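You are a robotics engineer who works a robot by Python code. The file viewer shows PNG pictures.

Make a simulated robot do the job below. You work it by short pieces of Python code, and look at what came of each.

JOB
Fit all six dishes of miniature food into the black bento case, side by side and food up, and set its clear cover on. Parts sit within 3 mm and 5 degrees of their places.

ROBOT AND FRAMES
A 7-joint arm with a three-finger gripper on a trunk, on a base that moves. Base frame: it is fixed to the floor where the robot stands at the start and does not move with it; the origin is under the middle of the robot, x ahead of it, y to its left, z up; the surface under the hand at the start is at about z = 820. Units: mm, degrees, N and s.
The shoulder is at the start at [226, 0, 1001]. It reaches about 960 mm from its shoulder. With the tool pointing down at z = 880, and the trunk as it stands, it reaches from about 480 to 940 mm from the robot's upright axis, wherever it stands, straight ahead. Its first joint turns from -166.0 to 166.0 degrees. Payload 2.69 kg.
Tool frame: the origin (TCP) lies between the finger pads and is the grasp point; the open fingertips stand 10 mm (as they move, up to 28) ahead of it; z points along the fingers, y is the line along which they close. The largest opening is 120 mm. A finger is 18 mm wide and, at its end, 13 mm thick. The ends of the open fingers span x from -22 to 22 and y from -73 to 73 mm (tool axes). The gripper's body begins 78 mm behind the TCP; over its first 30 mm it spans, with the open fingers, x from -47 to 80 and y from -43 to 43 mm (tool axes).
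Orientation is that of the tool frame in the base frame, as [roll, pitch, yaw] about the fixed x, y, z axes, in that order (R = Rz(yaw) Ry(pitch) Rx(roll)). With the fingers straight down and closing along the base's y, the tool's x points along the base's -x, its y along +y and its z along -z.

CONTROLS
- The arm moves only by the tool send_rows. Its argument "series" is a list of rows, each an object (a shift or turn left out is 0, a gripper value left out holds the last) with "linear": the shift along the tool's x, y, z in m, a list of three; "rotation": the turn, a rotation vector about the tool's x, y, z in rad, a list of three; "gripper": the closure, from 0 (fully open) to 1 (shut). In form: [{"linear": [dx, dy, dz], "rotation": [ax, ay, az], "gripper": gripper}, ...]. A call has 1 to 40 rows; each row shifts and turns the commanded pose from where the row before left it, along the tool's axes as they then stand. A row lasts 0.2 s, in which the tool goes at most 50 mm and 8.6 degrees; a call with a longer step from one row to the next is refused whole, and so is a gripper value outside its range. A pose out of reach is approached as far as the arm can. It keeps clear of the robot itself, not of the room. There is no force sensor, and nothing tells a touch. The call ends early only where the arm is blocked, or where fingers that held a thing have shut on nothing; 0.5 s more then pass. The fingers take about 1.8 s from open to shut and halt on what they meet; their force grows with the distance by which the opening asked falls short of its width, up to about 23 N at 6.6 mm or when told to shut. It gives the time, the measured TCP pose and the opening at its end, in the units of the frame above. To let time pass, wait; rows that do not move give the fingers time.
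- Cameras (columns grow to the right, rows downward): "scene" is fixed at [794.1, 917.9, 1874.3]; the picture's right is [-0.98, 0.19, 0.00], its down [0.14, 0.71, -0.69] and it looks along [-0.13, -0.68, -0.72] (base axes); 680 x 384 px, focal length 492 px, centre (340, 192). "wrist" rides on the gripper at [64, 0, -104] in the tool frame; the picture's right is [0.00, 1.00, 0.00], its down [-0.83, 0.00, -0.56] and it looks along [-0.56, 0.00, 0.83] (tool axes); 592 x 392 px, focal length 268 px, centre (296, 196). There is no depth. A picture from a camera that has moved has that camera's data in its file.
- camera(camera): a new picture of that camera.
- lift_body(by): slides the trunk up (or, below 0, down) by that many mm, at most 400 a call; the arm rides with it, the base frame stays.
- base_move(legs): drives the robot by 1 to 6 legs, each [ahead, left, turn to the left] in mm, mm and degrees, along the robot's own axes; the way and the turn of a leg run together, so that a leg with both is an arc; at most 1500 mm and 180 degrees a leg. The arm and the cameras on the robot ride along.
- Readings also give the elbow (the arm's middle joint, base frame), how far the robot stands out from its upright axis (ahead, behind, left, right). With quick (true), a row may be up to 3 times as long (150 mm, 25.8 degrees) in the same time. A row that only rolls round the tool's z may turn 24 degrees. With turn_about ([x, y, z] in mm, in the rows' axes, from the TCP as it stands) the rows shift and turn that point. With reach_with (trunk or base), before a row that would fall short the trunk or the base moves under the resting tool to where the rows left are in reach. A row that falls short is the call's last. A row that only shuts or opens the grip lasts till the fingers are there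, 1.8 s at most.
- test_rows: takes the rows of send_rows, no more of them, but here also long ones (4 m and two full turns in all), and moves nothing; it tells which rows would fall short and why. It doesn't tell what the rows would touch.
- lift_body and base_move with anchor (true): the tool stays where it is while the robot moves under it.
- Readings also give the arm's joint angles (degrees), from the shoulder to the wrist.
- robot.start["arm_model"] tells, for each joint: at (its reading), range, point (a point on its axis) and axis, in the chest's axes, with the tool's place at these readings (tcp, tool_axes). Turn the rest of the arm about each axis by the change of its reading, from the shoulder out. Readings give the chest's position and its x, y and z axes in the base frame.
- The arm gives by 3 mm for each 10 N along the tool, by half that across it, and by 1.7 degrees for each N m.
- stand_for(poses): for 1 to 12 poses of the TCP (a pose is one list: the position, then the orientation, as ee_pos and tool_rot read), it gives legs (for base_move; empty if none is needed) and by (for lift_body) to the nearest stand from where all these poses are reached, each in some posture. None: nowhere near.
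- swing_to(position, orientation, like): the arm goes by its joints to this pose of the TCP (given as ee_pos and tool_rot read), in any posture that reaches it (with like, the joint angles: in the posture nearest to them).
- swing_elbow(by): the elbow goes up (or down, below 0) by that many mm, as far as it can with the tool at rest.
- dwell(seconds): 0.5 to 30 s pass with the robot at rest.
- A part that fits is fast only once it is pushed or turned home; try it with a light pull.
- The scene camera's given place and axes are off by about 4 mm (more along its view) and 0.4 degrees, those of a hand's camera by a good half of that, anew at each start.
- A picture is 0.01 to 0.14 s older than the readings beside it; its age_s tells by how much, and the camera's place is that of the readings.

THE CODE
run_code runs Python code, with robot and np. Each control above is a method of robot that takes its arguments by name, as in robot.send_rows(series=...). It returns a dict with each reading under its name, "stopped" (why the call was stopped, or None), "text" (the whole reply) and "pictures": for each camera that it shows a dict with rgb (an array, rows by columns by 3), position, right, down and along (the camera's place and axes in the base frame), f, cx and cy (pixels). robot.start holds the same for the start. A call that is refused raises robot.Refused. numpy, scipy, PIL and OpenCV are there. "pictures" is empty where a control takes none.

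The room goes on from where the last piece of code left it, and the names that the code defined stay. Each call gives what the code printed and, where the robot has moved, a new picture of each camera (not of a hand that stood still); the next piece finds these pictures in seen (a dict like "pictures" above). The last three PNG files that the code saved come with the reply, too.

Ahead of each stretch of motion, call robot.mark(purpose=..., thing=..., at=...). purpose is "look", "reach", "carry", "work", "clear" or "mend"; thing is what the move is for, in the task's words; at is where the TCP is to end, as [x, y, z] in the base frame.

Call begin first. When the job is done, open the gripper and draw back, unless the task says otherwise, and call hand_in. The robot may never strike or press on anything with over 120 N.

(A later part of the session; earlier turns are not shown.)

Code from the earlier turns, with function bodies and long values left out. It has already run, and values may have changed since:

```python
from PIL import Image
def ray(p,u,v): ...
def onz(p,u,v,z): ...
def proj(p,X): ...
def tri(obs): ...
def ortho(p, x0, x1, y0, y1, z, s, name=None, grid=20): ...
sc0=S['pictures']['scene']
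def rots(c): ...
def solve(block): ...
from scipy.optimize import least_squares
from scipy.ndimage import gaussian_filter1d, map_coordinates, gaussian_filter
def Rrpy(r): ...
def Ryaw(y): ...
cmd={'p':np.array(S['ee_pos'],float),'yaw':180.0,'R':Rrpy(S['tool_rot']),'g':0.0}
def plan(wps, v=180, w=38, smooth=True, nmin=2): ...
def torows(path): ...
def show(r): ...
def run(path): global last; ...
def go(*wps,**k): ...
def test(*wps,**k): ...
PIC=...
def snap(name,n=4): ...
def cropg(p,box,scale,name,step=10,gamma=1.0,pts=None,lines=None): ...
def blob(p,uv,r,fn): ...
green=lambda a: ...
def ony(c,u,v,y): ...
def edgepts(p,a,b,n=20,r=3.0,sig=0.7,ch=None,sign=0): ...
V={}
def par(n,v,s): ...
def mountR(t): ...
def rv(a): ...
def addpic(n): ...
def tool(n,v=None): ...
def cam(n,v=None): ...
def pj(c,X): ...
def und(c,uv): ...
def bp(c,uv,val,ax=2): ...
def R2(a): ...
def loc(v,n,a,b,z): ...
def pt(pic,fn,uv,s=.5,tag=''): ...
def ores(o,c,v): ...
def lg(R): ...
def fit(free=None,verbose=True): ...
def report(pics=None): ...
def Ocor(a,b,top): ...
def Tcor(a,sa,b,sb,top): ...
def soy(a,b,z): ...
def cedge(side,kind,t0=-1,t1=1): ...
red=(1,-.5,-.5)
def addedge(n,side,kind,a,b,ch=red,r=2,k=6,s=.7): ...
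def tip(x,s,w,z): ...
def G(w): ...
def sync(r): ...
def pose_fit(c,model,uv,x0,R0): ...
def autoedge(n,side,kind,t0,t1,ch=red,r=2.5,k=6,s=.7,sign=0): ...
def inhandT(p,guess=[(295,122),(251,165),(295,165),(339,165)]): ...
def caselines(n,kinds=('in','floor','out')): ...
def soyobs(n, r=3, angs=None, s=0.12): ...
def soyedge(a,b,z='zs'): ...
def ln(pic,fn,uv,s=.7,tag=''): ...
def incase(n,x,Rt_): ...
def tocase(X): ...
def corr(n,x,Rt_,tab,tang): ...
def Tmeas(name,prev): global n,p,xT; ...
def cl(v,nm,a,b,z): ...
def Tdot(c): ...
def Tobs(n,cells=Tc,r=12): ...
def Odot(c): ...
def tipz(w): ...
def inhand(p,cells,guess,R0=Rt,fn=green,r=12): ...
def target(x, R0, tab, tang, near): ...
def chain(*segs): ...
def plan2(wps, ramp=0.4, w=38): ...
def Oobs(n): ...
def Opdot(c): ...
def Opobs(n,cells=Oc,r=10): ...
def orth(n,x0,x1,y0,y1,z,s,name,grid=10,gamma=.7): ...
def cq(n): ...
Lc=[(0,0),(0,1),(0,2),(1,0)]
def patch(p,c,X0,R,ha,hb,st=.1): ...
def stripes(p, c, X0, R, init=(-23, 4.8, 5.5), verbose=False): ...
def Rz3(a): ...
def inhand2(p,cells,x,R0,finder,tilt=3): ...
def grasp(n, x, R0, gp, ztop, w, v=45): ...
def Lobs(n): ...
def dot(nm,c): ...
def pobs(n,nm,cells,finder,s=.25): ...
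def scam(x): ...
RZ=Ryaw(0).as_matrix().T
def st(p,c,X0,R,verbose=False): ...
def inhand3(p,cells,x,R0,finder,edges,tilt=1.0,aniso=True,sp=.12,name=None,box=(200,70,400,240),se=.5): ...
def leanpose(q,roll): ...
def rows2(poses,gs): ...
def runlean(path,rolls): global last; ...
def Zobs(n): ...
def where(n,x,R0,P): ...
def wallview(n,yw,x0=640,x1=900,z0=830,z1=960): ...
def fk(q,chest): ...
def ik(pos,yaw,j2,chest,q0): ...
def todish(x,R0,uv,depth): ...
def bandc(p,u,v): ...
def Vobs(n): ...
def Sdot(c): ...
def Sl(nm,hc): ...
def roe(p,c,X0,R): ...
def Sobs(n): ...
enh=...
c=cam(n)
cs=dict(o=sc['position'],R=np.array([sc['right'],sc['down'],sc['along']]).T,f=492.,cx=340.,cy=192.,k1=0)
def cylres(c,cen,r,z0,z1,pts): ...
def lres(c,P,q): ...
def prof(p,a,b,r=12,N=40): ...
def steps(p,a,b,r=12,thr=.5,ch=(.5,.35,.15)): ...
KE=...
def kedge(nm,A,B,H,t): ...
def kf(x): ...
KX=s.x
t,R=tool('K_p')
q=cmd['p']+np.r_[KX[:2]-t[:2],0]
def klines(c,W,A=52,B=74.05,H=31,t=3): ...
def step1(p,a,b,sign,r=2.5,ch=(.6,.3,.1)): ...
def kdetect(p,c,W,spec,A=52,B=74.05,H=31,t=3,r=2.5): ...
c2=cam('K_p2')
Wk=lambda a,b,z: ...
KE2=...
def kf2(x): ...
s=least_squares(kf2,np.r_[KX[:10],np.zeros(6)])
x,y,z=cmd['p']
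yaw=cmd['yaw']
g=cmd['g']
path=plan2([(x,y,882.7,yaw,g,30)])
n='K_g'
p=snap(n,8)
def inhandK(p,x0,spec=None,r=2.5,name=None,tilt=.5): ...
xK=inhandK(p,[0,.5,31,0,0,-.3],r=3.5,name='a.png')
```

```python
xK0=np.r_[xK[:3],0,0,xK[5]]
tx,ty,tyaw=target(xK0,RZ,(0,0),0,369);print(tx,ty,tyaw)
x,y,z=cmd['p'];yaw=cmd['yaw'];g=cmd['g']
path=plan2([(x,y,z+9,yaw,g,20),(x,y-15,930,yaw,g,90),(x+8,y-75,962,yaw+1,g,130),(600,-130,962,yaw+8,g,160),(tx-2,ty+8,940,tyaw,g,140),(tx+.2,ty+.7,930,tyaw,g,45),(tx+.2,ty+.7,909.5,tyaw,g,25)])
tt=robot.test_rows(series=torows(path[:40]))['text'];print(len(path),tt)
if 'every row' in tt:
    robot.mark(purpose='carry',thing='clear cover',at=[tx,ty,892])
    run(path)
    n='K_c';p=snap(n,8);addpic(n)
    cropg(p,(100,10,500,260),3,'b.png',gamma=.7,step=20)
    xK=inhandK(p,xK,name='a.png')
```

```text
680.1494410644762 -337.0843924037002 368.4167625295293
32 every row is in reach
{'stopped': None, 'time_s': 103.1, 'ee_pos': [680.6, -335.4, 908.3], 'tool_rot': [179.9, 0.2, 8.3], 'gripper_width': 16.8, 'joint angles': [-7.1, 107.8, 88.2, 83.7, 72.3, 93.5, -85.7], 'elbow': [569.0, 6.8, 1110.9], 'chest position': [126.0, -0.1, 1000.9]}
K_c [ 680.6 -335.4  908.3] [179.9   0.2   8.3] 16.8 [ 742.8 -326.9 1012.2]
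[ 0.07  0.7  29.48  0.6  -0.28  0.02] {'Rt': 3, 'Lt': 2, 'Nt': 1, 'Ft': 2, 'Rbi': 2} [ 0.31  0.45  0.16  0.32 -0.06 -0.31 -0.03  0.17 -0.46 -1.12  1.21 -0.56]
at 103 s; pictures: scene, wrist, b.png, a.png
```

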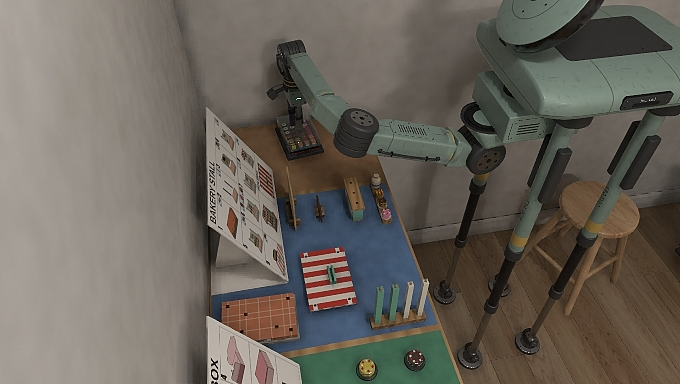

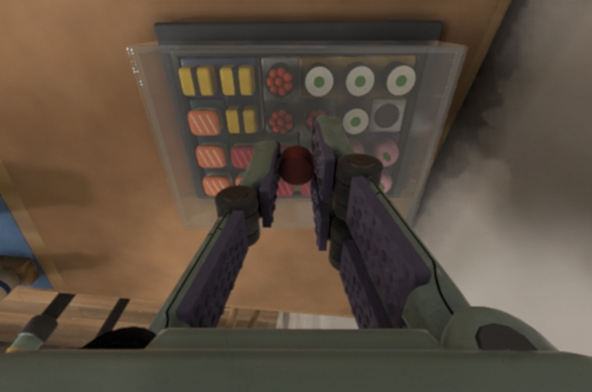

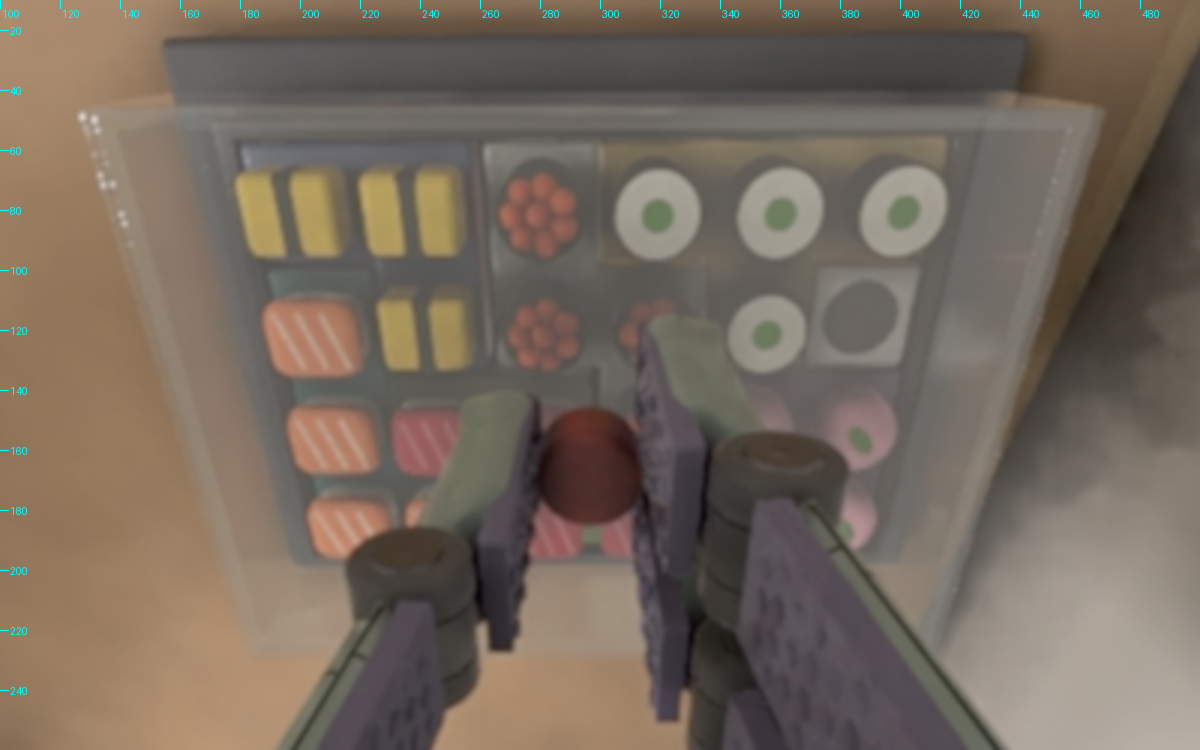

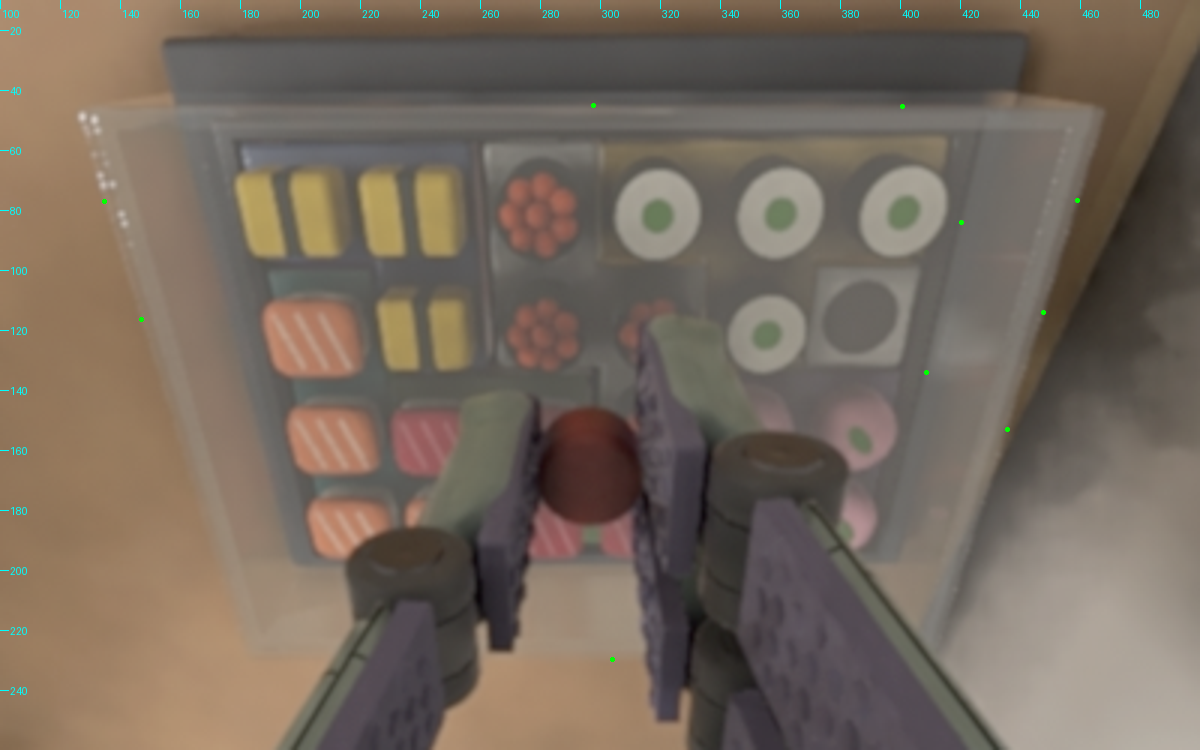

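```python
def Kobs(n):
    Tobs(n,r=8);fit(lambda k:k.startswith(n+'.'),False);soyobs(n,s=.2)
    for a in [('F','flb',-.9,.9,red,2.5,10,.6),('E','fl',.85,.96,red,2.5,3,.5),('W','fl',.85,.96,red,2.5,3,.5),('E','fl',-.9,.5,red,2.5,5,.9)]: autoedge(n,*a)
    pobs(n,'L',Lc[1:3],lambda p,c,X,R:st(dict(rgb=np.clip(p['rgb'].astype(float)-55,1,255)),c,X,R),.3)
    fit(verbose=False);report([n])
Kobs(n)
for pn in ('K_g','K_c'):
    q=PIC[pn];print(pn)
    for nm,a,b,r in [('Fa',(164,44),(186,44),9),('Fb',(250,44),(290,44),9),('Fc',(320,44),(360,44),9),('Fd',(385,43),(420,43),9),('Ft_l',(134,46),(150,46),6),('Ft_r',(445,46),(460,46),6),
       ('Lt1',(132,66),(140,94),9),('Lt2',(160,160),(175,208),9),('Rt1',(462,66),(453,96),9),('Rt2',(432,163),(418,207),9),('N1',(186,228),(212,228),7),('N2',(278,228),(308,228),7),
       ('Lb1',(165,58),(172,90),8),('Lb2',(186,150),(194,185),8),('Rb1',(428,58),(420,92),8),('Rb2',(407,145),(398,185),8)]:
        print(' ',nm,steps(q,a,b,r,thr=.9))
print(incase(n,xK0,RZ),incase(n,xK,RZ))
```

```text
soy [ 699.45 -390.28    7.6 ] 0.037300362987072934
K_c [ 0.41  0.34  0.01 -0.2   0.14 -0.03] {'Tp': (-0.02, 0.05), 'soy': (0.17, 0.13), 'Fflb': (0.18, 0.19), 'Efl': (-0.05, 0.19), 'Wfl': (-0.0, 0.36), 'Lp': (-0.01, 0.04)}
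K_g
  Fa [(175.0, 40.78, 3.2), (175.0, 46.33, 5.4), (175.0, 49.13, -1.1)]
  Fb [(270.0, 40.68, 6.6), (270.0, 43.77, -1.0), (270.0, 46.17, 6.9)]
  Fc [(340.0, 40.44, 7.0), (340.0, 45.43, 2.2), (340.0, 48.09, -1.0), (340.0, 52.18, -2.3)]
  Fd [(402.5, 40.33, 10.4), (402.5, 44.78, 2.3), (402.5, 47.34, -2.2)]
  Ft_l [(142.0, 43.36, 2.7), (142.0, 46.7, 6.6)]
  Ft_r [(452.5, 43.13, 12.3)]
  Lt1 [(144.08, 77.69, 1.4), (141.99, 78.29, -1.7), (139.25, 79.07, -4.6), (135.88, 80.04, -4.0), (128.58, 82.12, -4.3)]
  Lt2 [(175.23, 181.58, 1.6), (170.54, 183.05, -5.4), (167.8, 183.91, -7.2), (160.62, 186.15, -0.9)]
  Rt1 [(457.54, 81.01, 7.6), (454.46, 80.09, 4.9), (450.25, 78.82, 1.6)]
  Rt2 [(425.1, 185.03, 4.8), (423.29, 184.46, 4.0), (417.67, 182.67, -2.2)]
  N1 [(199.0, 222.67, 3.1), (199.0, 227.12, -1.3)]
  N2 [(293.0, 222.93, 2.1), (293.0, 227.35, -2.7)]
  Lb1 [(168.23, 74.06, 1.0)]
  Lb2 [(192.93, 166.83, -1.4)]
  Rb1 [(425.77, 75.42, -1.7), (422.48, 74.64, -3.0)]
  Rb2 [(403.54, 165.23, -1.1), (401.01, 164.66, -1.7)]
K_c
  Fa [(175.0, 36.12, -1.0), (175.0, 40.98, 2.6), (175.0, 45.26, 9.3), (175.0, 48.53, -4.0), (175.0, 50.79, 2.6), (175.0, 52.46, -1.3)]
  Fb [(270.0, 37.58, -1.7), (270.0, 40.88, 5.2), (270.0, 45.13, 10.0), (270.0, 47.84, -3.0), (270.0, 52.41, -2.2)]
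  Fc [(340.0, 36.34, -1.4), (340.0, 40.78, 5.4), (340.0, 45.22, 8.7), (340.0, 50.4, 1.0), (340.0, 52.33, -3.4)]
  Fd [(402.5, 37.38, -1.3), (402.5, 40.63, 5.6), (402.5, 45.33, 9.6)]
  Ft_l [(142.0, 42.7, 4.3), (142.0, 45.13, -1.6), (142.0, 46.93, 1.7)]
  Ft_r [(452.5, 42.95, 12.6), (452.5, 47.62, 1.7)]
  Lt1 [(141.11, 78.54, 1.9), (139.18, 79.09, -2.6), (135.58, 80.12, -3.5)]
  Lt2 [(175.24, 181.58, 2.9), (170.88, 182.94, -1.5), (167.83, 183.9, -0.9)]
  Rt1 [(457.99, 81.15, 11.8), (454.45, 80.09, 6.0)]
  Rt2 [(432.43, 187.36, -2.6), (428.72, 186.18, -2.4), (425.43, 185.14, 9.7), (423.16, 184.42, 7.3), (417.91, 182.74, -3.4)]
  N1 [(199.0, 224.82, -1.3), (199.0, 230.29, 1.9)]
  N2 []
  Lb1 [(175.16, 72.54, -2.6), (171.07, 73.44, 2.1), (165.48, 74.66, 3.0), (161.87, 75.45, 1.2)]
  Lb2 [(196.81, 165.94, 1.5), (192.92, 166.83, 2.2), (189.93, 167.52, 4.6), (183.84, 168.91, 1.3)]
  Rb1 [(422.9, 74.74, -4.0), (417.18, 73.39, 2.3)]
  Rb2 [(408.02, 166.24, -1.5), (401.27, 164.72, -3.3), (395.47, 163.42, 6.2)]
(array([0.69, 0.85]), np.float64(43.61908587353764), np.float64(-0.02827415794563315), array([0.14, 0.2 ])) (array([0.78, 0.89]), np.float64(44.526209084284005), np.float64(-0.3260651844322453), array([ 0.51, -0.36]))
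at 103 s; pictures: none, as the robot has not moved
```

```python
KH=dict(Lt=[(135.75,80.08),(167.8,183.9)],Rt=[(457.75,81.08),(425.25,185.08)],Fb=[(175,40.88),(270,40.78),(340,40.6),(402.5,40.48)],Ft=[(175,45.5),(270,45.4),(340,45.3),(402.5,45.2)],Nt=[(199,227.3),(293,227.4)],Rbi=[(422.7,74.7),(401.1,164.7)],Lbi=[(171.07,73.44),(192.92,166.83)])
ct=cam('tool')
def fk_(x):
    W=lambda a,b,z:x[:3]+rv(x[3:6])@RZ@[a,b,z-x[7]]
    return np.r_[np.concatenate([lres(ct,[W(*P) for P in kedge(k,x[6],x[6]+22,x[7],x[8])],np.array(q))/.3 for k,q in KH.items()]),x[3:5]/.3,(x[6]-51.8)/.3,(x[7]-31)/1,(x[8]-3)/.5,(x[2]+x[7]-(882.0-820.2))/.7,x[0]/.4]
s=least_squares(fk_,np.r_[xK0,51.8,31,3]);print(s.x,np.sqrt(np.diag(np.linalg.inv(s.jac.T@s.jac))),s.fun)
xK=s.x[:6];KA,KHt=s.x[6],s.x[7]
KP=[(0,0,-KHt)]+[(a*(KA-3),b*(KA+19),-KHt) for a in (-1,1) for b in (-1,1)]
print(where(n,xK,RZ,KP),incase(n,xK,RZ),V['zw']-V['zf'],V['zfl']-V['zf'])
```

```text
[ 0.51 -0.11 29.18 -0.48  0.04 -0.06 51.28 31.24  3.1 ] [0.22 0.17 0.39 0.19 0.12 0.06 0.19 0.54 0.26] [-1.29 -1.75  2.13  1.72 -1.98 -1.75 -1.22 -0.89  0.12  0.41  0.71  1.02  2.4   4.12 -0.57  0.01  0.52 -1.24 -1.6   0.13 -1.72  0.24  0.2  -1.98  1.28]
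[[  1.16   1.34  13.59]
 [-47.43 -68.73  14.51]
 [-46.82  71.83  12.9 ]
 [ 49.13 -69.15  14.28]
 [ 49.75  71.4   12.68]] (array([1.23, 1.69]), np.float64(44.826123316941676), np.float64(-0.2509027141283777), array([0.04, 0.67])) 8.977781699369757 -4.795937165750615
at 103 s; pictures: none, as the robot has not moved
```

```python
KH.pop('Lbi',None)
def fk_(x):
    W=lambda a,b,z:x[:3]+rv(x[3:6])@RZ@[a,b,z-x[7]]
    return np.r_[np.concatenate([lres(ct,[W(*P) for P in kedge(k,x[6],x[6]+22,x[7],x[8])],np.array(q))/.3 for k,q in KH.items()]),x[3:5]/TS,(x[6]-51.8)/.5,(x[7]-31)/1,(x[8]-3)/.5,(x[2]+x[7]-(882.0-820.2))/.7,(x[0]+.2)/XS]
for TS,XS in [(.3,.3),(1,.3),(.3,2),(2,2),(.5,.3)]:
    s=least_squares(fk_,np.r_[xK0,51.8,31,3]);print(s.x,s.fun)
    xK=s.x[:6];KA,KHt=s.x[6],s.x[7];print('   bottom centre',where(n,xK,RZ,[(0,0,-KHt)]),incase(n,xK,RZ)[2:])
for pn in ('K_g','K_c'): print(steps(PIC[pn],(294,145.5),(299,145.5),4,2,ch=red),steps(PIC[pn],(294,184.5),(299,184.5),4,2,ch=red),steps(PIC[pn],(284,150),(284,151),5,2,ch=red),steps(PIC[pn],(308,150),(308,151),5,2,ch=red))
print(bp(ct,np.array([296.6,150.5]),27))
enh(p,(120,25,230,135),9,'a.png',step=10,k=4);enh(p,(370,25,480,135),9,'b.png',step=10,k=4)
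```

```text
[ 0.41 -0.15 29.32 -0.59  0.08 -0.09 51.36 31.21  3.24] [-1.37 -2.09  1.9   1.51 -1.84 -1.74 -1.31 -1.06  0.41  0.59  0.8   1.03  2.18  4.19 -0.31  0.17 -1.98  0.27 -0.88  0.21  0.49 -1.82  2.04]
   bottom centre [[ 1.08  1.32 13.48]] (np.float64(-0.2224311183801273), array([-0.02,  0.77]))
[ 0.35 -0.55 29.34 -1.16  0.04 -0.14 51.42 31.35  3.41] [-1.09 -2.    1.91  1.11 -1.61 -1.61 -1.25 -1.07  0.45  0.58  0.76  0.96  0.88  4.71 -0.21 -0.08 -1.16  0.04 -0.76  0.35  0.82 -1.58  1.83]
   bottom centre [[ 0.99  1.4  13.32]] (np.float64(-0.17178838062016766), array([-0.06,  1.34]))
[ 1.16 -0.08 28.05 -0.52 -0.08 -0.08 50.71 31.92  2.84] [-1.38 -1.62  1.77  0.94 -1.73 -1.66 -1.25 -1.02  0.33  0.47  0.66  0.87  1.74  3.47  0.    0.12 -1.72 -0.26 -2.18  0.92 -0.31 -2.62  0.68]
   bottom centre [[ 1.74  1.28 14.03]] (np.float64(-0.22510955643524788), array([0.14, 0.72]))
[ 1.06 -0.51 28.14 -1.12 -0.14 -0.14 50.81 32.07  3.04] [-1.15 -1.51  1.85  0.53 -1.45 -1.47 -1.13 -0.97  0.32  0.42  0.59  0.77  0.42  4.12  0.11 -0.16 -0.56 -0.07 -1.98  1.07  0.07 -2.27  0.63]
   bottom centre [[ 1.61  1.37 13.8 ]] (np.float64(-0.1741549869548269), array([0.12, 1.33]))
[ 0.38 -0.36 29.33 -0.9   0.06 -0.11 51.39 31.28  3.34] [-1.21 -2.05  1.9   1.29 -1.72 -1.67 -1.29 -1.07  0.44  0.59  0.79  1.    1.46  4.46 -0.26  0.04 -1.8   0.12 -0.81  0.28  0.67 -1.69  1.92]
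   bottom centre [[ 1.03  1.37 13.39]] (np.float64(-0.19467776666715864), array([-0.05,  1.08]))
[(296.5, 146.25, 16.0)] [(296.5, 185.22, -19.2)] [(285.29, 150.5, -11.6), (280.06, 150.5, 5.5)] [(312.07, 150.5, -3.9), (307.91, 150.5, 7.2)]
[(296.5, 145.75, 8.3)] [(296.5, 185.93, -6.7)] [(287.21, 150.5, -4.4), (280.38, 150.5, -4.2)] [(312.16, 150.5, 5.3), (309.22, 150.5, -3.7), (304.59, 150.5, 3.2)]
[ 4.44  0.28 27.  ]
at 103 s; pictures: a.png, b.png
```

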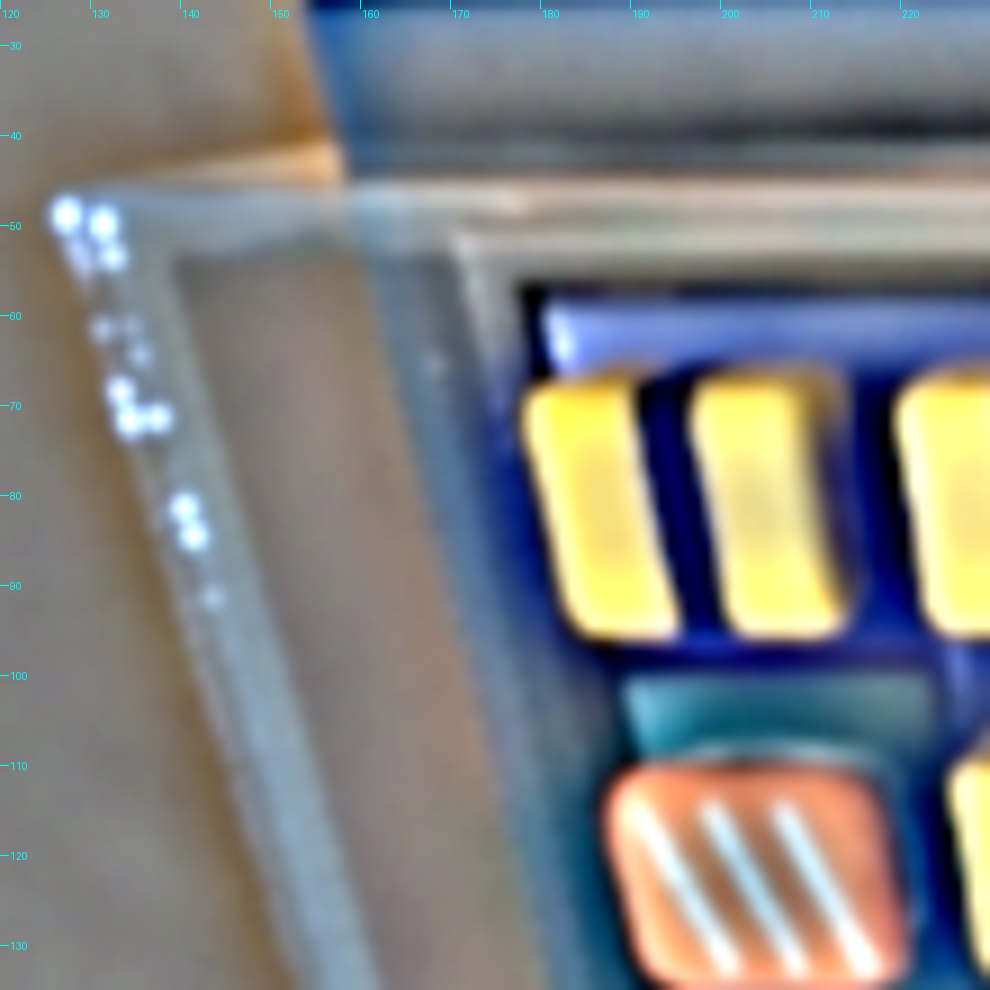

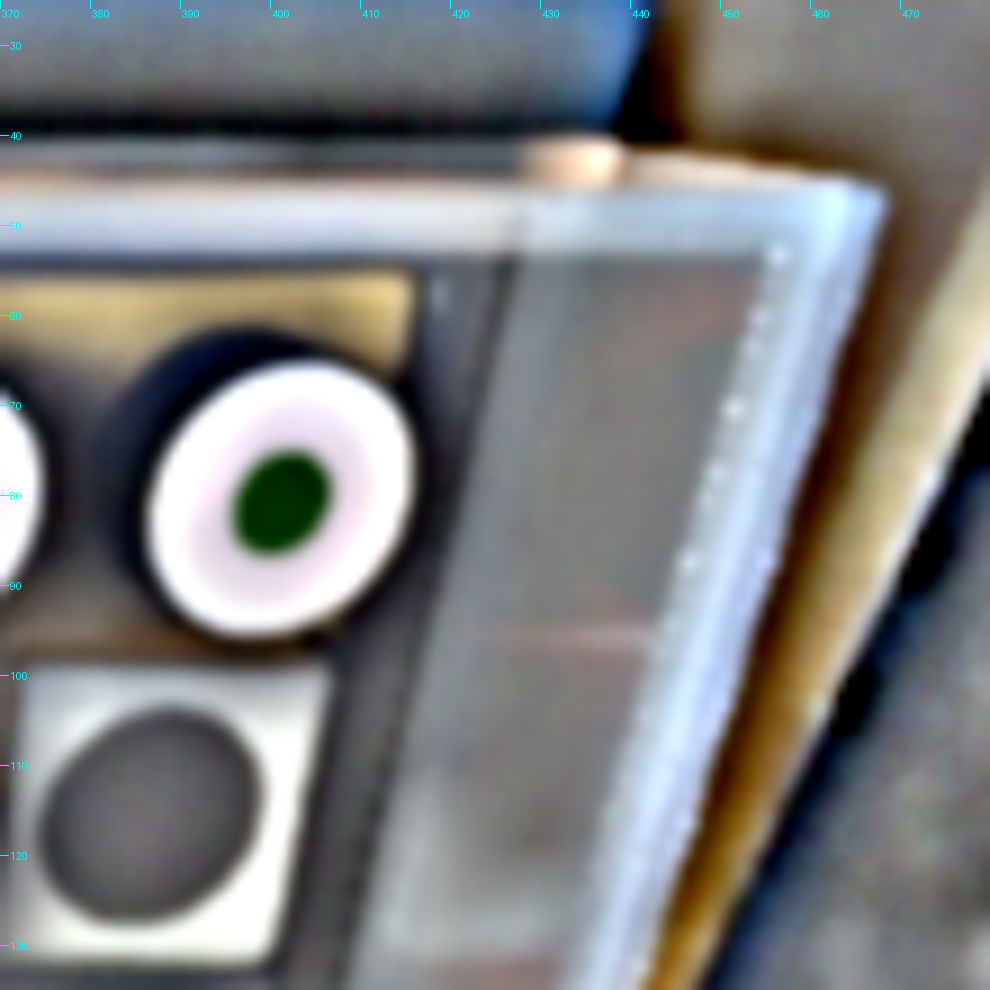

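```python
KH['Nt']=[(199,229.8),(293,229.8)]
for TS,XS in [(.3,.3),(.3,2)]:
    s=least_squares(fk_,np.r_[xK0,51.8,31,3]);print(s.x,s.fun)
    xK=s.x[:6];KA,KHt=s.x[6],s.x[7];print('   bottom centre',where(n,xK,RZ,[(0,0,-KHt)]),incase(n,xK,RZ)[2:])
Nt=KH.pop('Nt')
for TS,XS in [(.3,2),(.3,.3)]:
    s=least_squares(fk_,np.r_[xK0,51.8,31,3]);print(s.x,s.fun)
    xK=s.x[:6];KA,KHt=s.x[6],s.x[7];print('   bottom centre',where(n,xK,RZ,[(0,0,-KHt)]),incase(n,xK,RZ)[2:])
cc=cam(n)
for zb in (12.3,13.3): print(zb,tocase(bp(cc,np.array(KH['Fb']),V['zf']+zb)).ravel(),tocase(bp(cc,np.array(KH['Rbi']),V['zf']+zb)).ravel())
# outer faces of the case's wall, from pictures without the cover
for pn,side,segs in [('S_c','F',[(-.8,-.3),(.3,.8)]),('S_c','E',[(.2,.9)]),('S_c','W',[(.2,.9)]),('O_d','N',[(.1,.8)]),('O_d','E',[(-.8,-.3)]),('T_c3','W',[(-.5,.2)]),('Z_d','N',[(-.8,-.3)])]:
    for t0,t1 in segs:
        a,b=pj(cam(pn),cedge(side,'out',t0,t1)(V));e=steps(PIC[pn],a,b,11,1.0)
        print(pn,side,[(round(float(tocase(bp(cam(pn),np.array(q[:2]),V['zw']-.3))[0 if side in 'NF' else 1]),2),q[2]) for q in e])
```

```text
[-0.21  0.29 29.87  0.02 -0.27 -0.07 51.96 31.5   3.23] [-0.23 -0.06  0.74 -0.41 -0.59 -0.65 -0.35 -0.22  0.32  0.27  0.32  0.4   0.09  0.3   0.02 -0.21  0.06 -0.9   0.32  0.5   0.46 -0.61 -0.03]
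   bottom centre [[ 0.26  1.22 12.64]] (np.float64(-0.2358946301513516), array([0.41, 0.22]))
[-0.22  0.29 29.89  0.02 -0.27 -0.07 51.97 31.49  3.24] [-0.23 -0.07  0.74 -0.4  -0.59 -0.66 -0.35 -0.22  0.32  0.27  0.32  0.4   0.1   0.31  0.01 -0.21  0.05 -0.89  0.34  0.49  0.47 -0.6  -0.01]
   bottom centre [[ 0.25  1.22 12.63]] (np.float64(-0.23587045170478227), array([0.41, 0.22]))
[-0.33  0.31 30.04  0.05 -0.29 -0.07 52.07 31.46  3.27] [-0.14  0.07  0.65 -0.52 -0.49 -0.57 -0.27 -0.14  0.32  0.25  0.29  0.36  0.01 -0.24  0.18 -0.95  0.55  0.46  0.54 -0.44 -0.07]
   bottom centre [[ 0.13  1.21 12.51]] (np.float64(-0.2368622091348911), array([0.44, 0.19]))
[-0.25  0.31 29.91  0.05 -0.29 -0.07 52.   31.52  3.23] [-0.16  0.07  0.66 -0.54 -0.51 -0.58 -0.29 -0.16  0.31  0.25  0.29  0.36  0.04 -0.24  0.16 -0.98  0.4   0.52  0.46 -0.54 -0.17]
   bottom centre [[ 0.21  1.21 12.58]] (np.float64(-0.23673977563634274), array([0.44, 0.19]))
12.3 [ 52.42  65.17  52.19  15.06  52.08 -21.86  51.96 -54.81] [ 35.2  -69.77 -21.31 -69.68]
13.3 [ 52.48  64.78  52.26  14.97  52.15 -21.72  52.02 -54.47] [ 35.37 -69.34 -20.79 -69.25]
S_c F [(44.35, -9.7), (48.79, 2.3), (50.29, -4.1), (52.57, 1.8)]
S_c F [(43.32, -3.9), (45.42, 1.4), (47.52, -2.4), (48.65, 3.2), (50.29, -1.8), (52.44, 2.7)]
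S_c E [(75.48, -5.8), (68.49, 18.1), (66.14, -3.1)]
S_c W [(-64.07, 2.2), (-65.84, -24.9), (-67.61, 2.4), (-70.68, -5.4), (-74.85, 3.8)]
O_d N [(-50.63, -5.9), (-48.14, 21.2), (-46.9, -13.6), (-44.93, 5.6), (-43.81, -1.2)]
O_d E [(74.59, -1.0), (70.23, -13.0), (66.78, -11.1)]
T_c3 W [(-65.99, 4.8), (-67.54, -4.7), (-69.36, 1.3), (-70.73, -9.9), (-73.74, 2.4)]
Z_d N [(-50.97, -2.7), (-48.56, 4.3), (-47.44, -1.3), (-45.14, -2.0), (-43.85, 8.2)]
at 103 s; pictures: none, as the robot has not moved
```

```python
xK=np.array([-.23,.3,29.9,.03,-.2,-.07]);KHt=31.5
def Kobs(n):
    Tobs(n,r=8);fit(lambda k:k.startswith(n+'.'),False);soyobs(n,s=.2)
    for a in [('F','flb',-.9,.9,red,2.5,10,.6),('E','fl',.88,.97,red,2.5,3,.5),('W','fl',.88,.97,red,2.5,3,.5)]: autoedge(n,*a)
    pobs(n,'L',Lc[1:3],lambda p,c,X,R:st(dict(rgb=np.clip(p['rgb'].astype(float)-55,1,255)),c,X,R),.3)
    fit(lambda k:k.startswith(n+'.'),False);report([n])
def Kmeas(name):
    global n,p
    n=name;p=snap(n,6);addpic(n);Kobs(n)
    w=where(n,xK,RZ,[(0,0,-KHt)])[0];an=incase(n,xK,RZ)[2];print('bottom centre',w,'angle',round(an,2),incase(n,xK,RZ)[3])
    print('edges',[np.round(step1(p,a,b,s,2.5),2) if step1(p,a,b,s,2.5) is not None else None for a,b,s in [((250,40.8),(290,40.8),1),((385,40.5),(420,40.5),1),((462,66),(453,96),1),((132,66),(140,94),-1)]])
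    return w,an
x,y,z=cmd['p'];yaw=cmd['yaw'];g=cmd['g']
run(np.array([[x-.05,y-.5*f,z-2.2*f,yaw+.05*f,g] for f in (.3,.7,1,1)]))
w,an=Kmeas('K_c2')
```

```text
{'stopped': None, 'time_s': 104.2, 'ee_pos': [680.4, -337.4, 907.2], 'tool_rot': [179.9, 0.2, 8.3], 'gripper_width': 16.8, 'joint angles': [-7.0, 107.7, 88.3, 83.7, 72.4, 93.4, -85.7], 'elbow': [567.8, 4.3, 1110.8], 'chest position': [126.0, -0.1, 1000.9]}
K_c2 [ 680.4 -337.4  907.2] [179.9   0.2   8.3] 16.8 [ 744.8 -328.7 1010.5]
soy [ 699.4  -390.35    7.62] 0.040438778840438463
K_c2 [ 0.46  0.07  0.21 -0.15  0.19 -0.09] {'Tp': (-0.03, 0.05), 'soy': (0.13, 0.11), 'Fflb': (0.17, 0.23), 'Efl': (0.03, 0.13), 'Wfl': (-0.12, 0.19), 'Lp': (0.03, 0.05)}
bottom centre [ 0.12  0.5  10.6 ] angle -0.25 [0.4  0.15]
edges [array([270.  ,  40.78]), array([402.5 ,  40.64]), array([457.99,  81.15]), array([135.44,  80.16])]
at 104 s; pictures: scene, wrist
```

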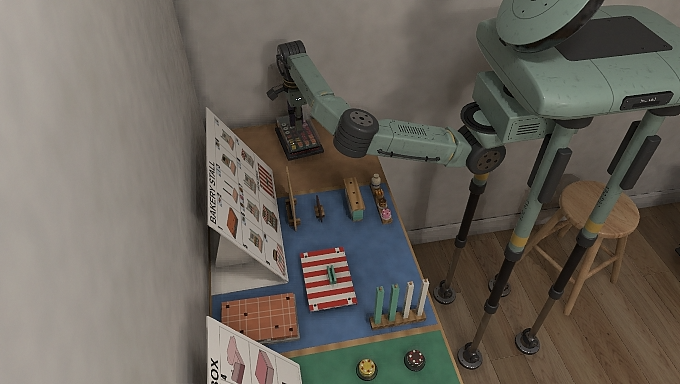

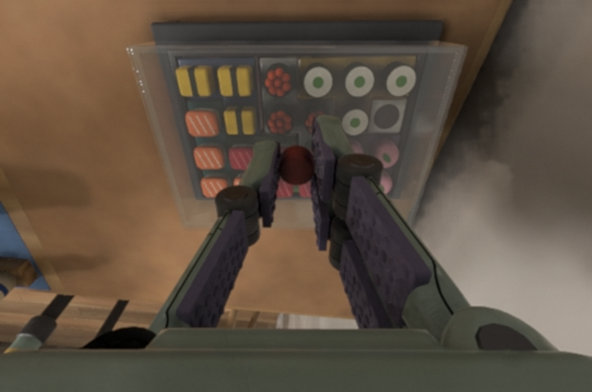

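```python
x,y,z=cmd['p'];yaw=cmd['yaw'];g=cmd['g']
run(np.array([[x-.08,y-.38,z-dz,yaw+.1,g] for dz in (.2,.7,1.7,2.8,3.8)]))
w,an=Kmeas('K_c3')
```

```text
{'stopped': None, 'time_s': 105.4, 'ee_pos': [679.9, -337.8, 903.9], 'tool_rot': [179.9, 0.2, 8.3], 'gripper_width': 16.8, 'joint angles': [-6.9, 107.4, 88.6, 83.8, 72.7, 93.1, -85.8], 'elbow': [570.3, 5.8, 1110.1], 'chest position': [126.0, -0.1, 1000.9]}
K_c3 [ 679.9 -337.8  903.9] [179.9   0.2   8.3] 16.8 [ 742.8 -329.4 1007.7]
soy [ 699.36 -390.32    7.6 ] 0.04609233341923205
K_c3 [ 0.42 -0.27 -0.21 -0.12  0.12 -0.2 ] {'Tp': (-0.05, 0.1), 'soy': (0.14, 0.14), 'Fflb': (0.23, 0.16), 'Efl': (-0.01, 0.08), 'Wfl': (-0.12, 0.25), 'Lp': (0.04, 0.07)}
bottom centre [-0.02 -0.17  6.38] angle -0.25 [0.32 0.12]
edges [array([270.  ,  40.69]), array([402.5 ,  40.53]), array([458.02,  81.16]), array([135.39,  80.17])]
at 105 s; pictures: scene, wrist
```

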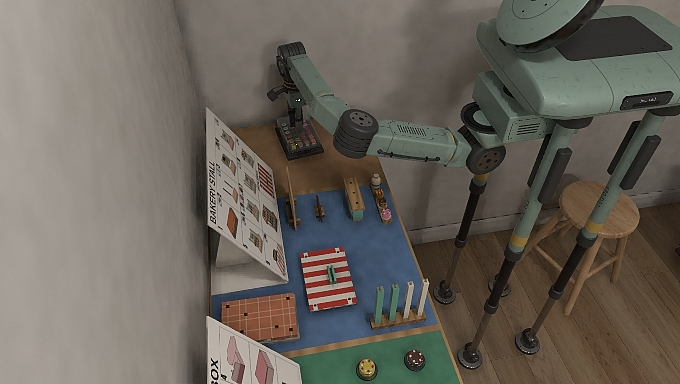

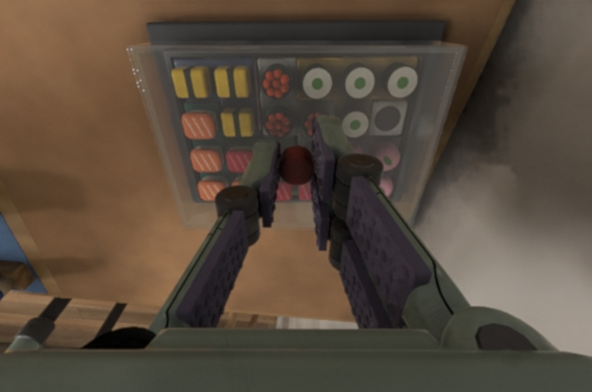

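```python
x,y,z=cmd['p'];yaw=cmd['yaw'];g=cmd['g']
robot.mark(purpose='work',thing='clear cover',at=[x,y,z-13])
run(plan2([(x,y+.2,z-13.0,yaw+.05,g,11)]))
w,an=Kmeas('K_d');print(V['zfl']-V['zf'])
cropg(p,(100,10,500,260),3,'a.png',gamma=.7,step=20)
```

```text
{'stopped': None, 'time_s': 107.1, 'ee_pos': [681.5, -337.0, 894.6], 'tool_rot': [179.7, 0.1, 8.7], 'gripper_width': 16.8, 'joint angles': [-7.0, 106.8, 89.3, 84.3, 73.2, 92.3, -86.5], 'elbow': [573.8, 6.4, 1109.0], 'chest position': [125.5, 0.1, 1001.1]}
K_d [ 681.5 -337.   894.6] [179.7   0.1   8.7] 16.8 [ 743.7 -328.4  997.6]
soy [ 699.37 -390.27    7.61] 0.03578244338453371
K_d [ 0.54 -0.41  4.05 -0.18  0.11  0.2 ] {'Tp': (-0.02, 0.07), 'soy': (0.18, 0.2), 'Fflb': (0.28, 0.25), 'Efl': (0.31, 0.17), 'Wfl': (-0.1, 0.35), 'Lp': (-0.02, 0.03)}
bottom centre [ 0.11 -0.19 -2.36] angle 0.19 [0.31 0.18]
edges [array([270.  ,  40.18]), array([402.5 ,  40.02]), array([457.89,  81.12]), array([135.09,  80.26])]
-4.795937165750615
at 107 s; pictures: scene, wrist, a.png
```

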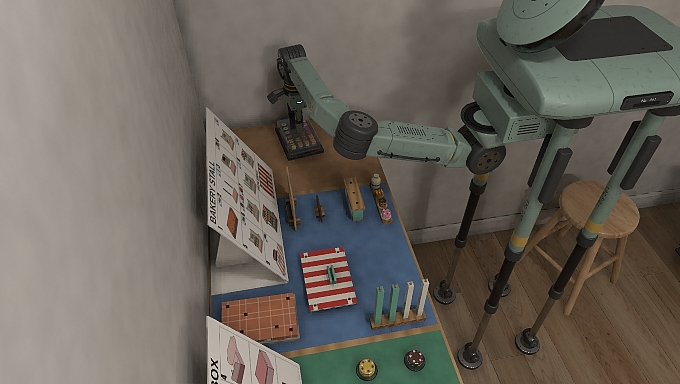

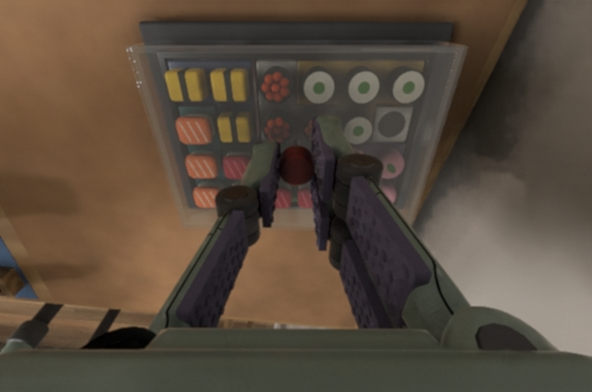

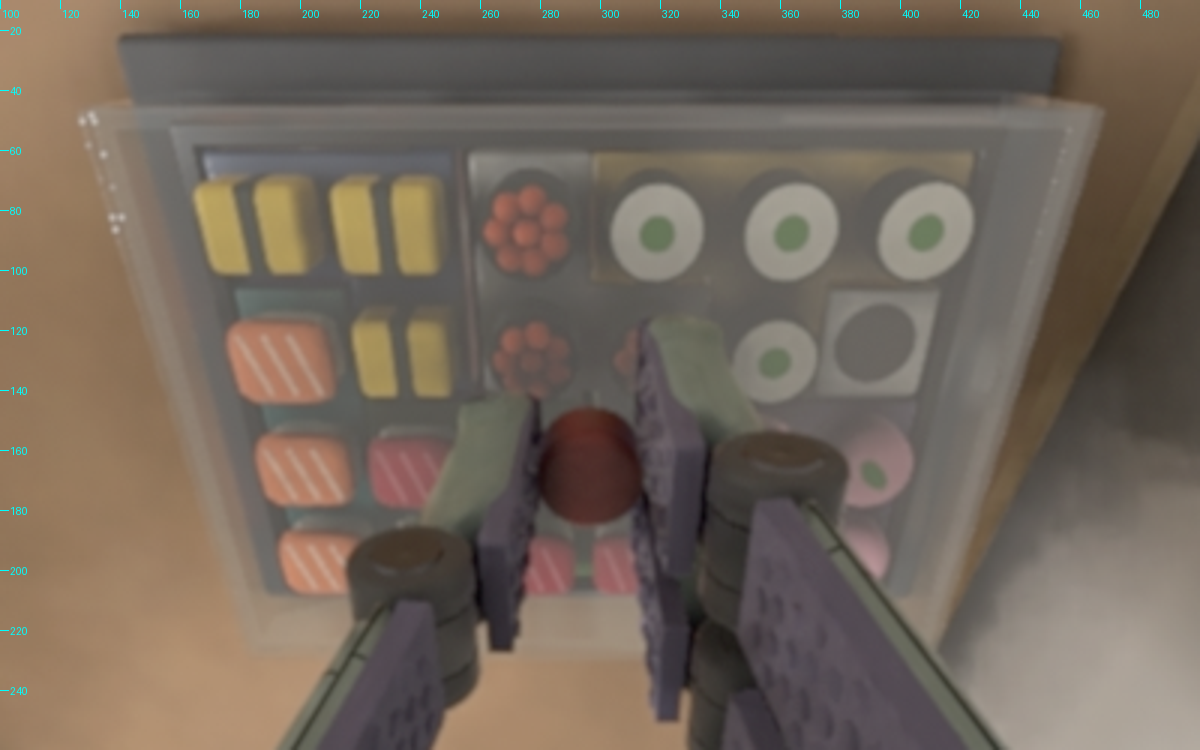

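```python
def vprof(pn,a,b0,b1,ch):
    zz=np.arange(-8,11,.1);out=[]
    for b in np.linspace(b0,b1,40):
        uv=pj(cam(pn),np.array([loc(V,'C',a,b,V['zf']+z_) for z_ in zz]))-.5
        out.append(map_coordinates(PIC[pn]['rgb'].astype(float)@np.array(ch),[uv[:,1],uv[:,0]],order=3))
    r=np.mean(out,0);m=zz<5;h=(r[m].max()+np.median(r[:20]))/2;k=zz[m][r[m]>h];return round(k.min(),2),round(k.max(),2)
for pn,a,b0,b1 in [('T_p',-48.5,-50,20),('T_g',-48.5,-30,30),('T_h',-48.5,-60,-10),('O_p',-48.5,-60,-20),('S_p',48.5,10,60),('V_d',48.5,30,60),('L_d',-48.5,-50,50)]:
    print(pn,'red band from/to (mm above floor)',vprof(pn,a,b0,b1,red))
print('floor above table',V['zf']-V['zt'],'rise of the hand from table to seat',PIC['K_d']['ee'][2]-PIC['K_g']['ee'][2],PIC['K_d']['position'][2]-PIC['K_g']['position'][2])
cropg(PIC['S_g'],(220,215,380,330),7,'a.png',gamma=.5)
```

```text
T_p red band from/to (mm above floor) (np.float64(-3.3), np.float64(1.2))
T_g red band from/to (mm above floor) (np.float64(-3.1), np.float64(0.7))
T_h red band from/to (mm above floor) (np.float64(-3.9), np.float64(2.1))
O_p red band from/to (mm above floor) (np.float64(-3.4), np.float64(0.3))
S_p red band from/to (mm above floor) (np.float64(-3.9), np.float64(0.2))
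V_d red band from/to (mm above floor) (np.float64(-4.3), np.float64(1.5))
L_d red band from/to (mm above floor) (np.float64(-4.0), np.float64(2.2))
floor above table 15.588722214982795 rise of the hand from table to seat 12.600000000000023 12.700000000000045
at 107 s; pictures: a.png
```

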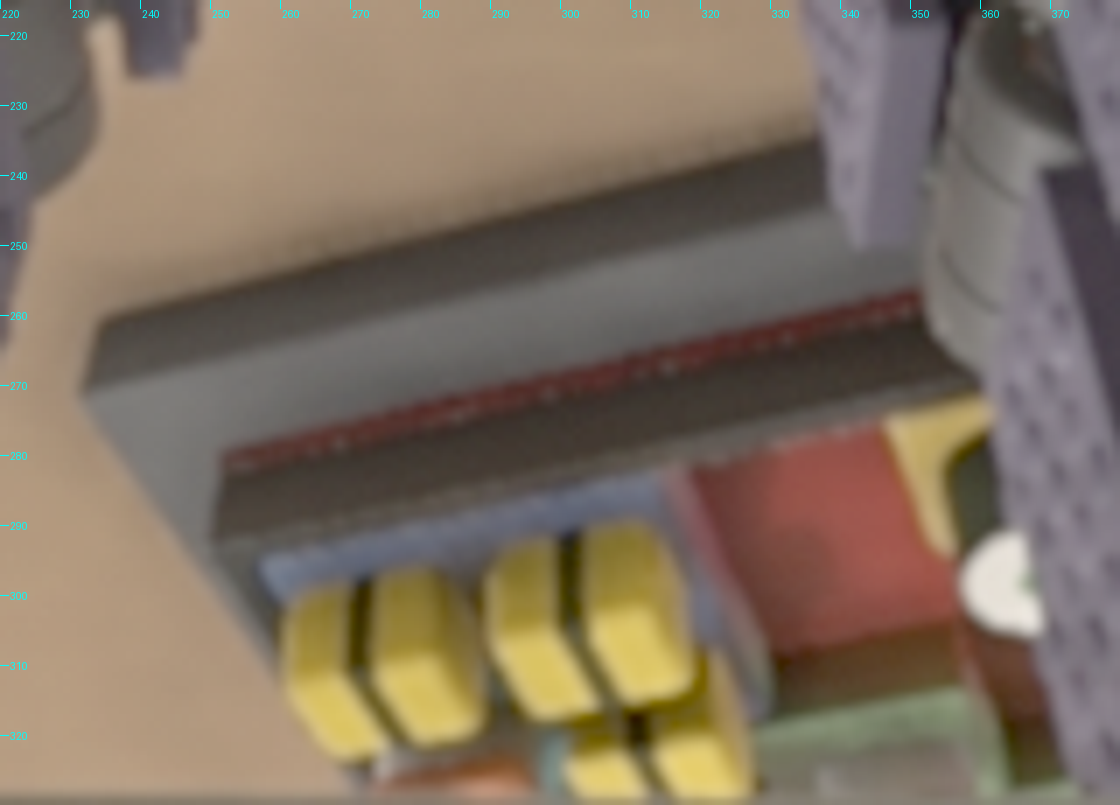

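```python
x,y,z=cmd['p'];yaw=cmd['yaw'];g=cmd['g']
robot.mark(purpose='clear',thing='clear cover',at=[x-25,y+35,1000])
first=np.array([[x,y,z+2,yaw,g],[x,y,z+3.7,yaw,g],[x,y,z+3.9,yaw,g],[x,y,z+3.9,yaw,G(24)]])
keep=dict(cmd);cmd.update(p=first[-1][:3].copy(),g=G(24))
rest=plan2([(x,y,920,yaw,G(30),55),(x-8,y+12,960,yaw,G(70),80),(x-25,y+35,1000,yaw,G(110),80)]);cmd.update(keep)
run(np.vstack([first,rest]))
n='End';p=snap(n,8);addpic(n)
cropg(p,(230,0,450,150),6,'a.png',gamma=.7,step=20)
rs=[robot.camera(camera='scene')['pictures']['scene'] for _ in range(4)];se=dict(rs[0]);se['rgb']=np.mean([r['rgb'] for r in rs],0).astype(np.uint8)
A_=Image.fromarray(sc0['rgb']).crop((200,100,470,384)).resize((810,852),Image.BICUBIC);B_=Image.fromarray(se['rgb']).crop((200,100,470,384)).resize((810,852),Image.BICUBIC)
I=Image.new('RGB',(1620,852));I.paste(A_,(0,0));I.paste(B_,(810,0));I.save('b.png')
```

```text
{'stopped': None, 'time_s': 110.8, 'ee_pos': [654.8, -301.7, 1001.4], 'tool_rot': [179.7, 0.0, 8.7], 'gripper_width': 110.3, 'joint angles': [-12.5, 115.1, 80.8, 86.1, 65.2, 99.9, -86.6], 'elbow': [549.9, 36.3, 1158.1], 'chest position': [125.8, -0.1, 1000.9]}
End [ 654.8 -301.7 1001.4] [179.7   0.    8.7] 110.3 [ 717.1 -292.8 1102.9]
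at 111 s; pictures: scene, wrist, a.png, b.png
```

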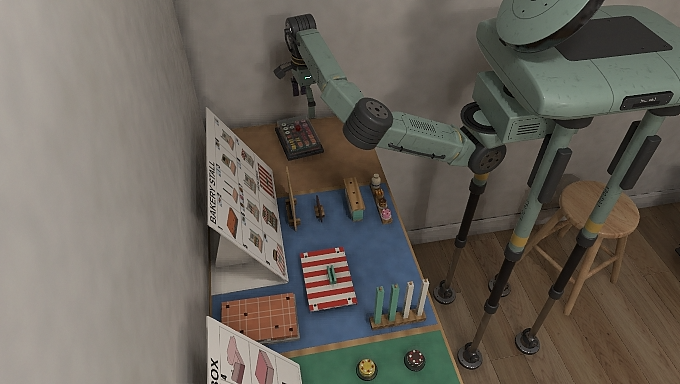

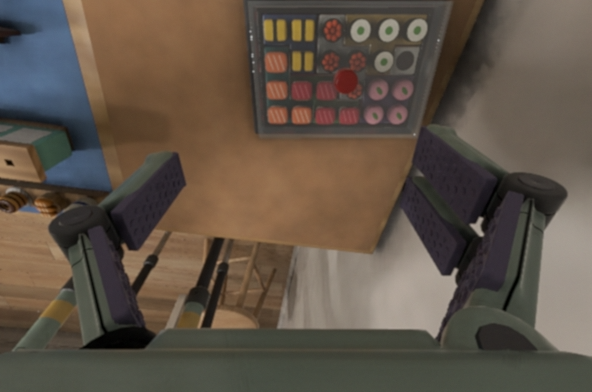

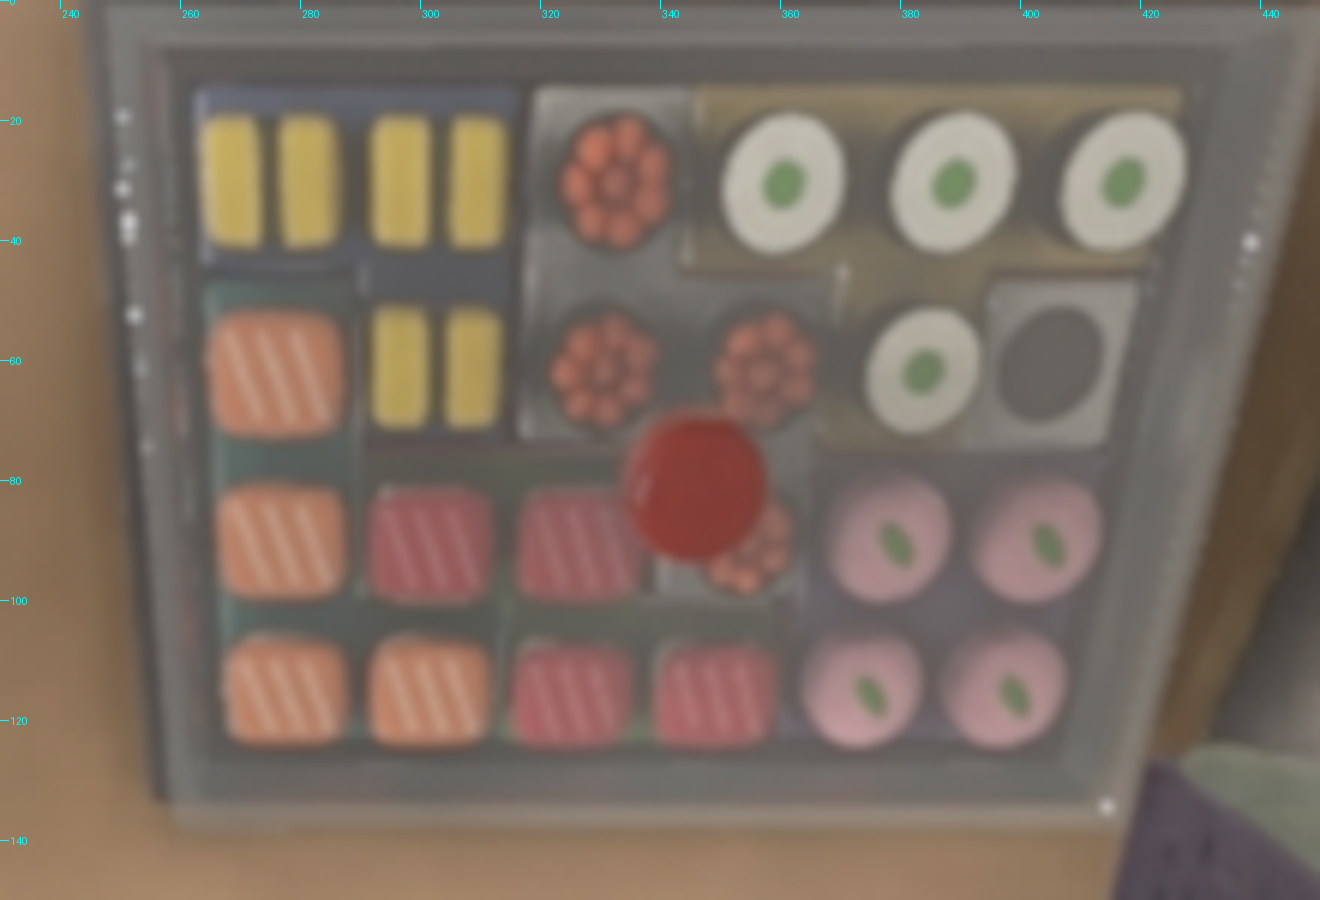

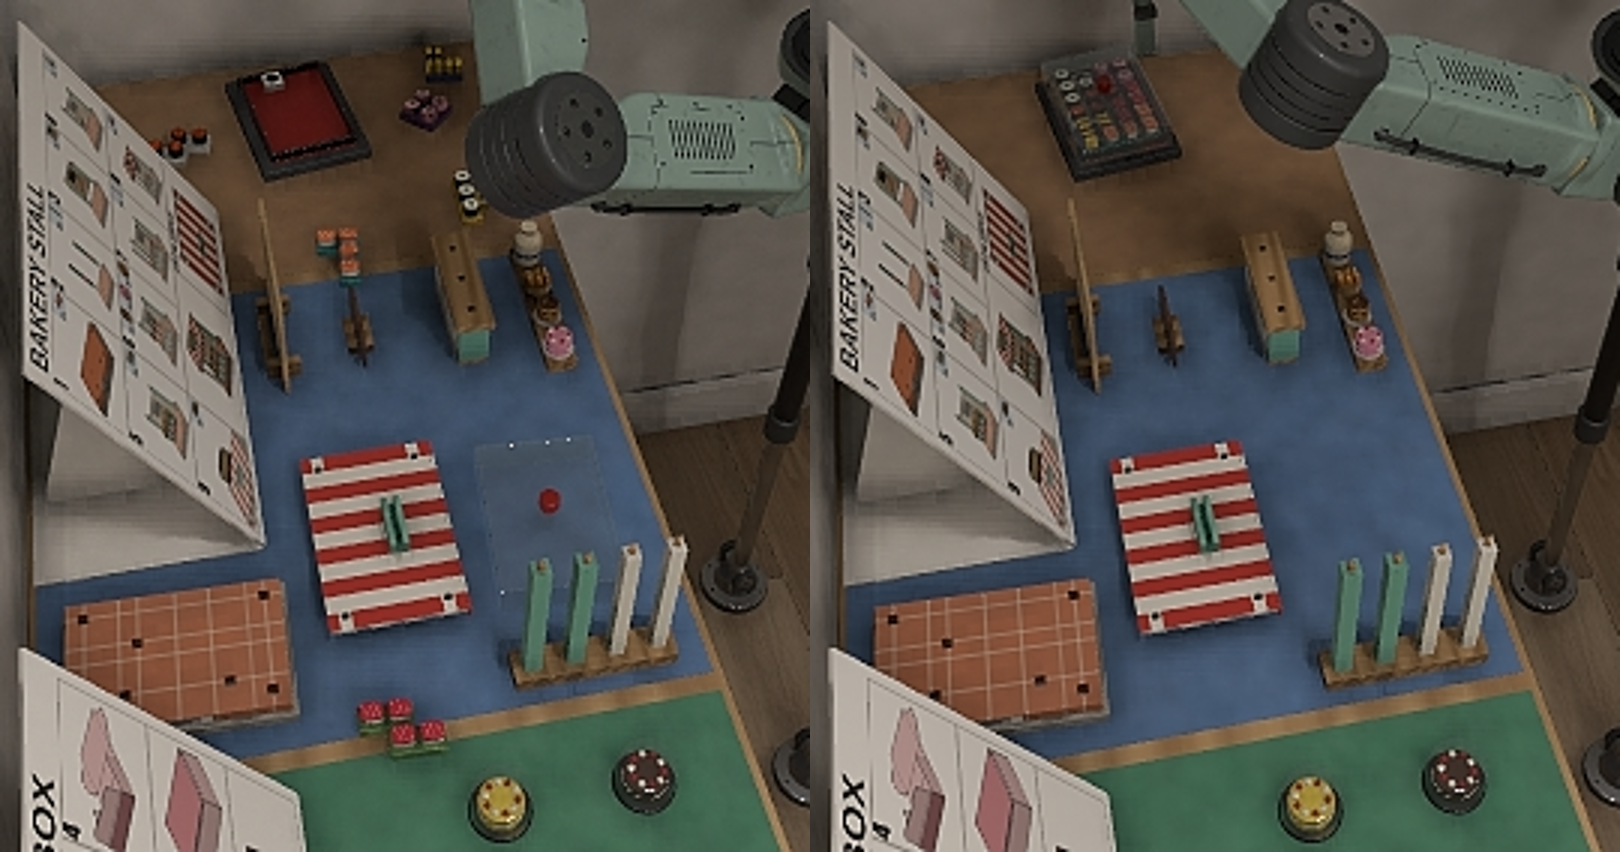

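Request:
hand_in()

```text
Handed in.
```

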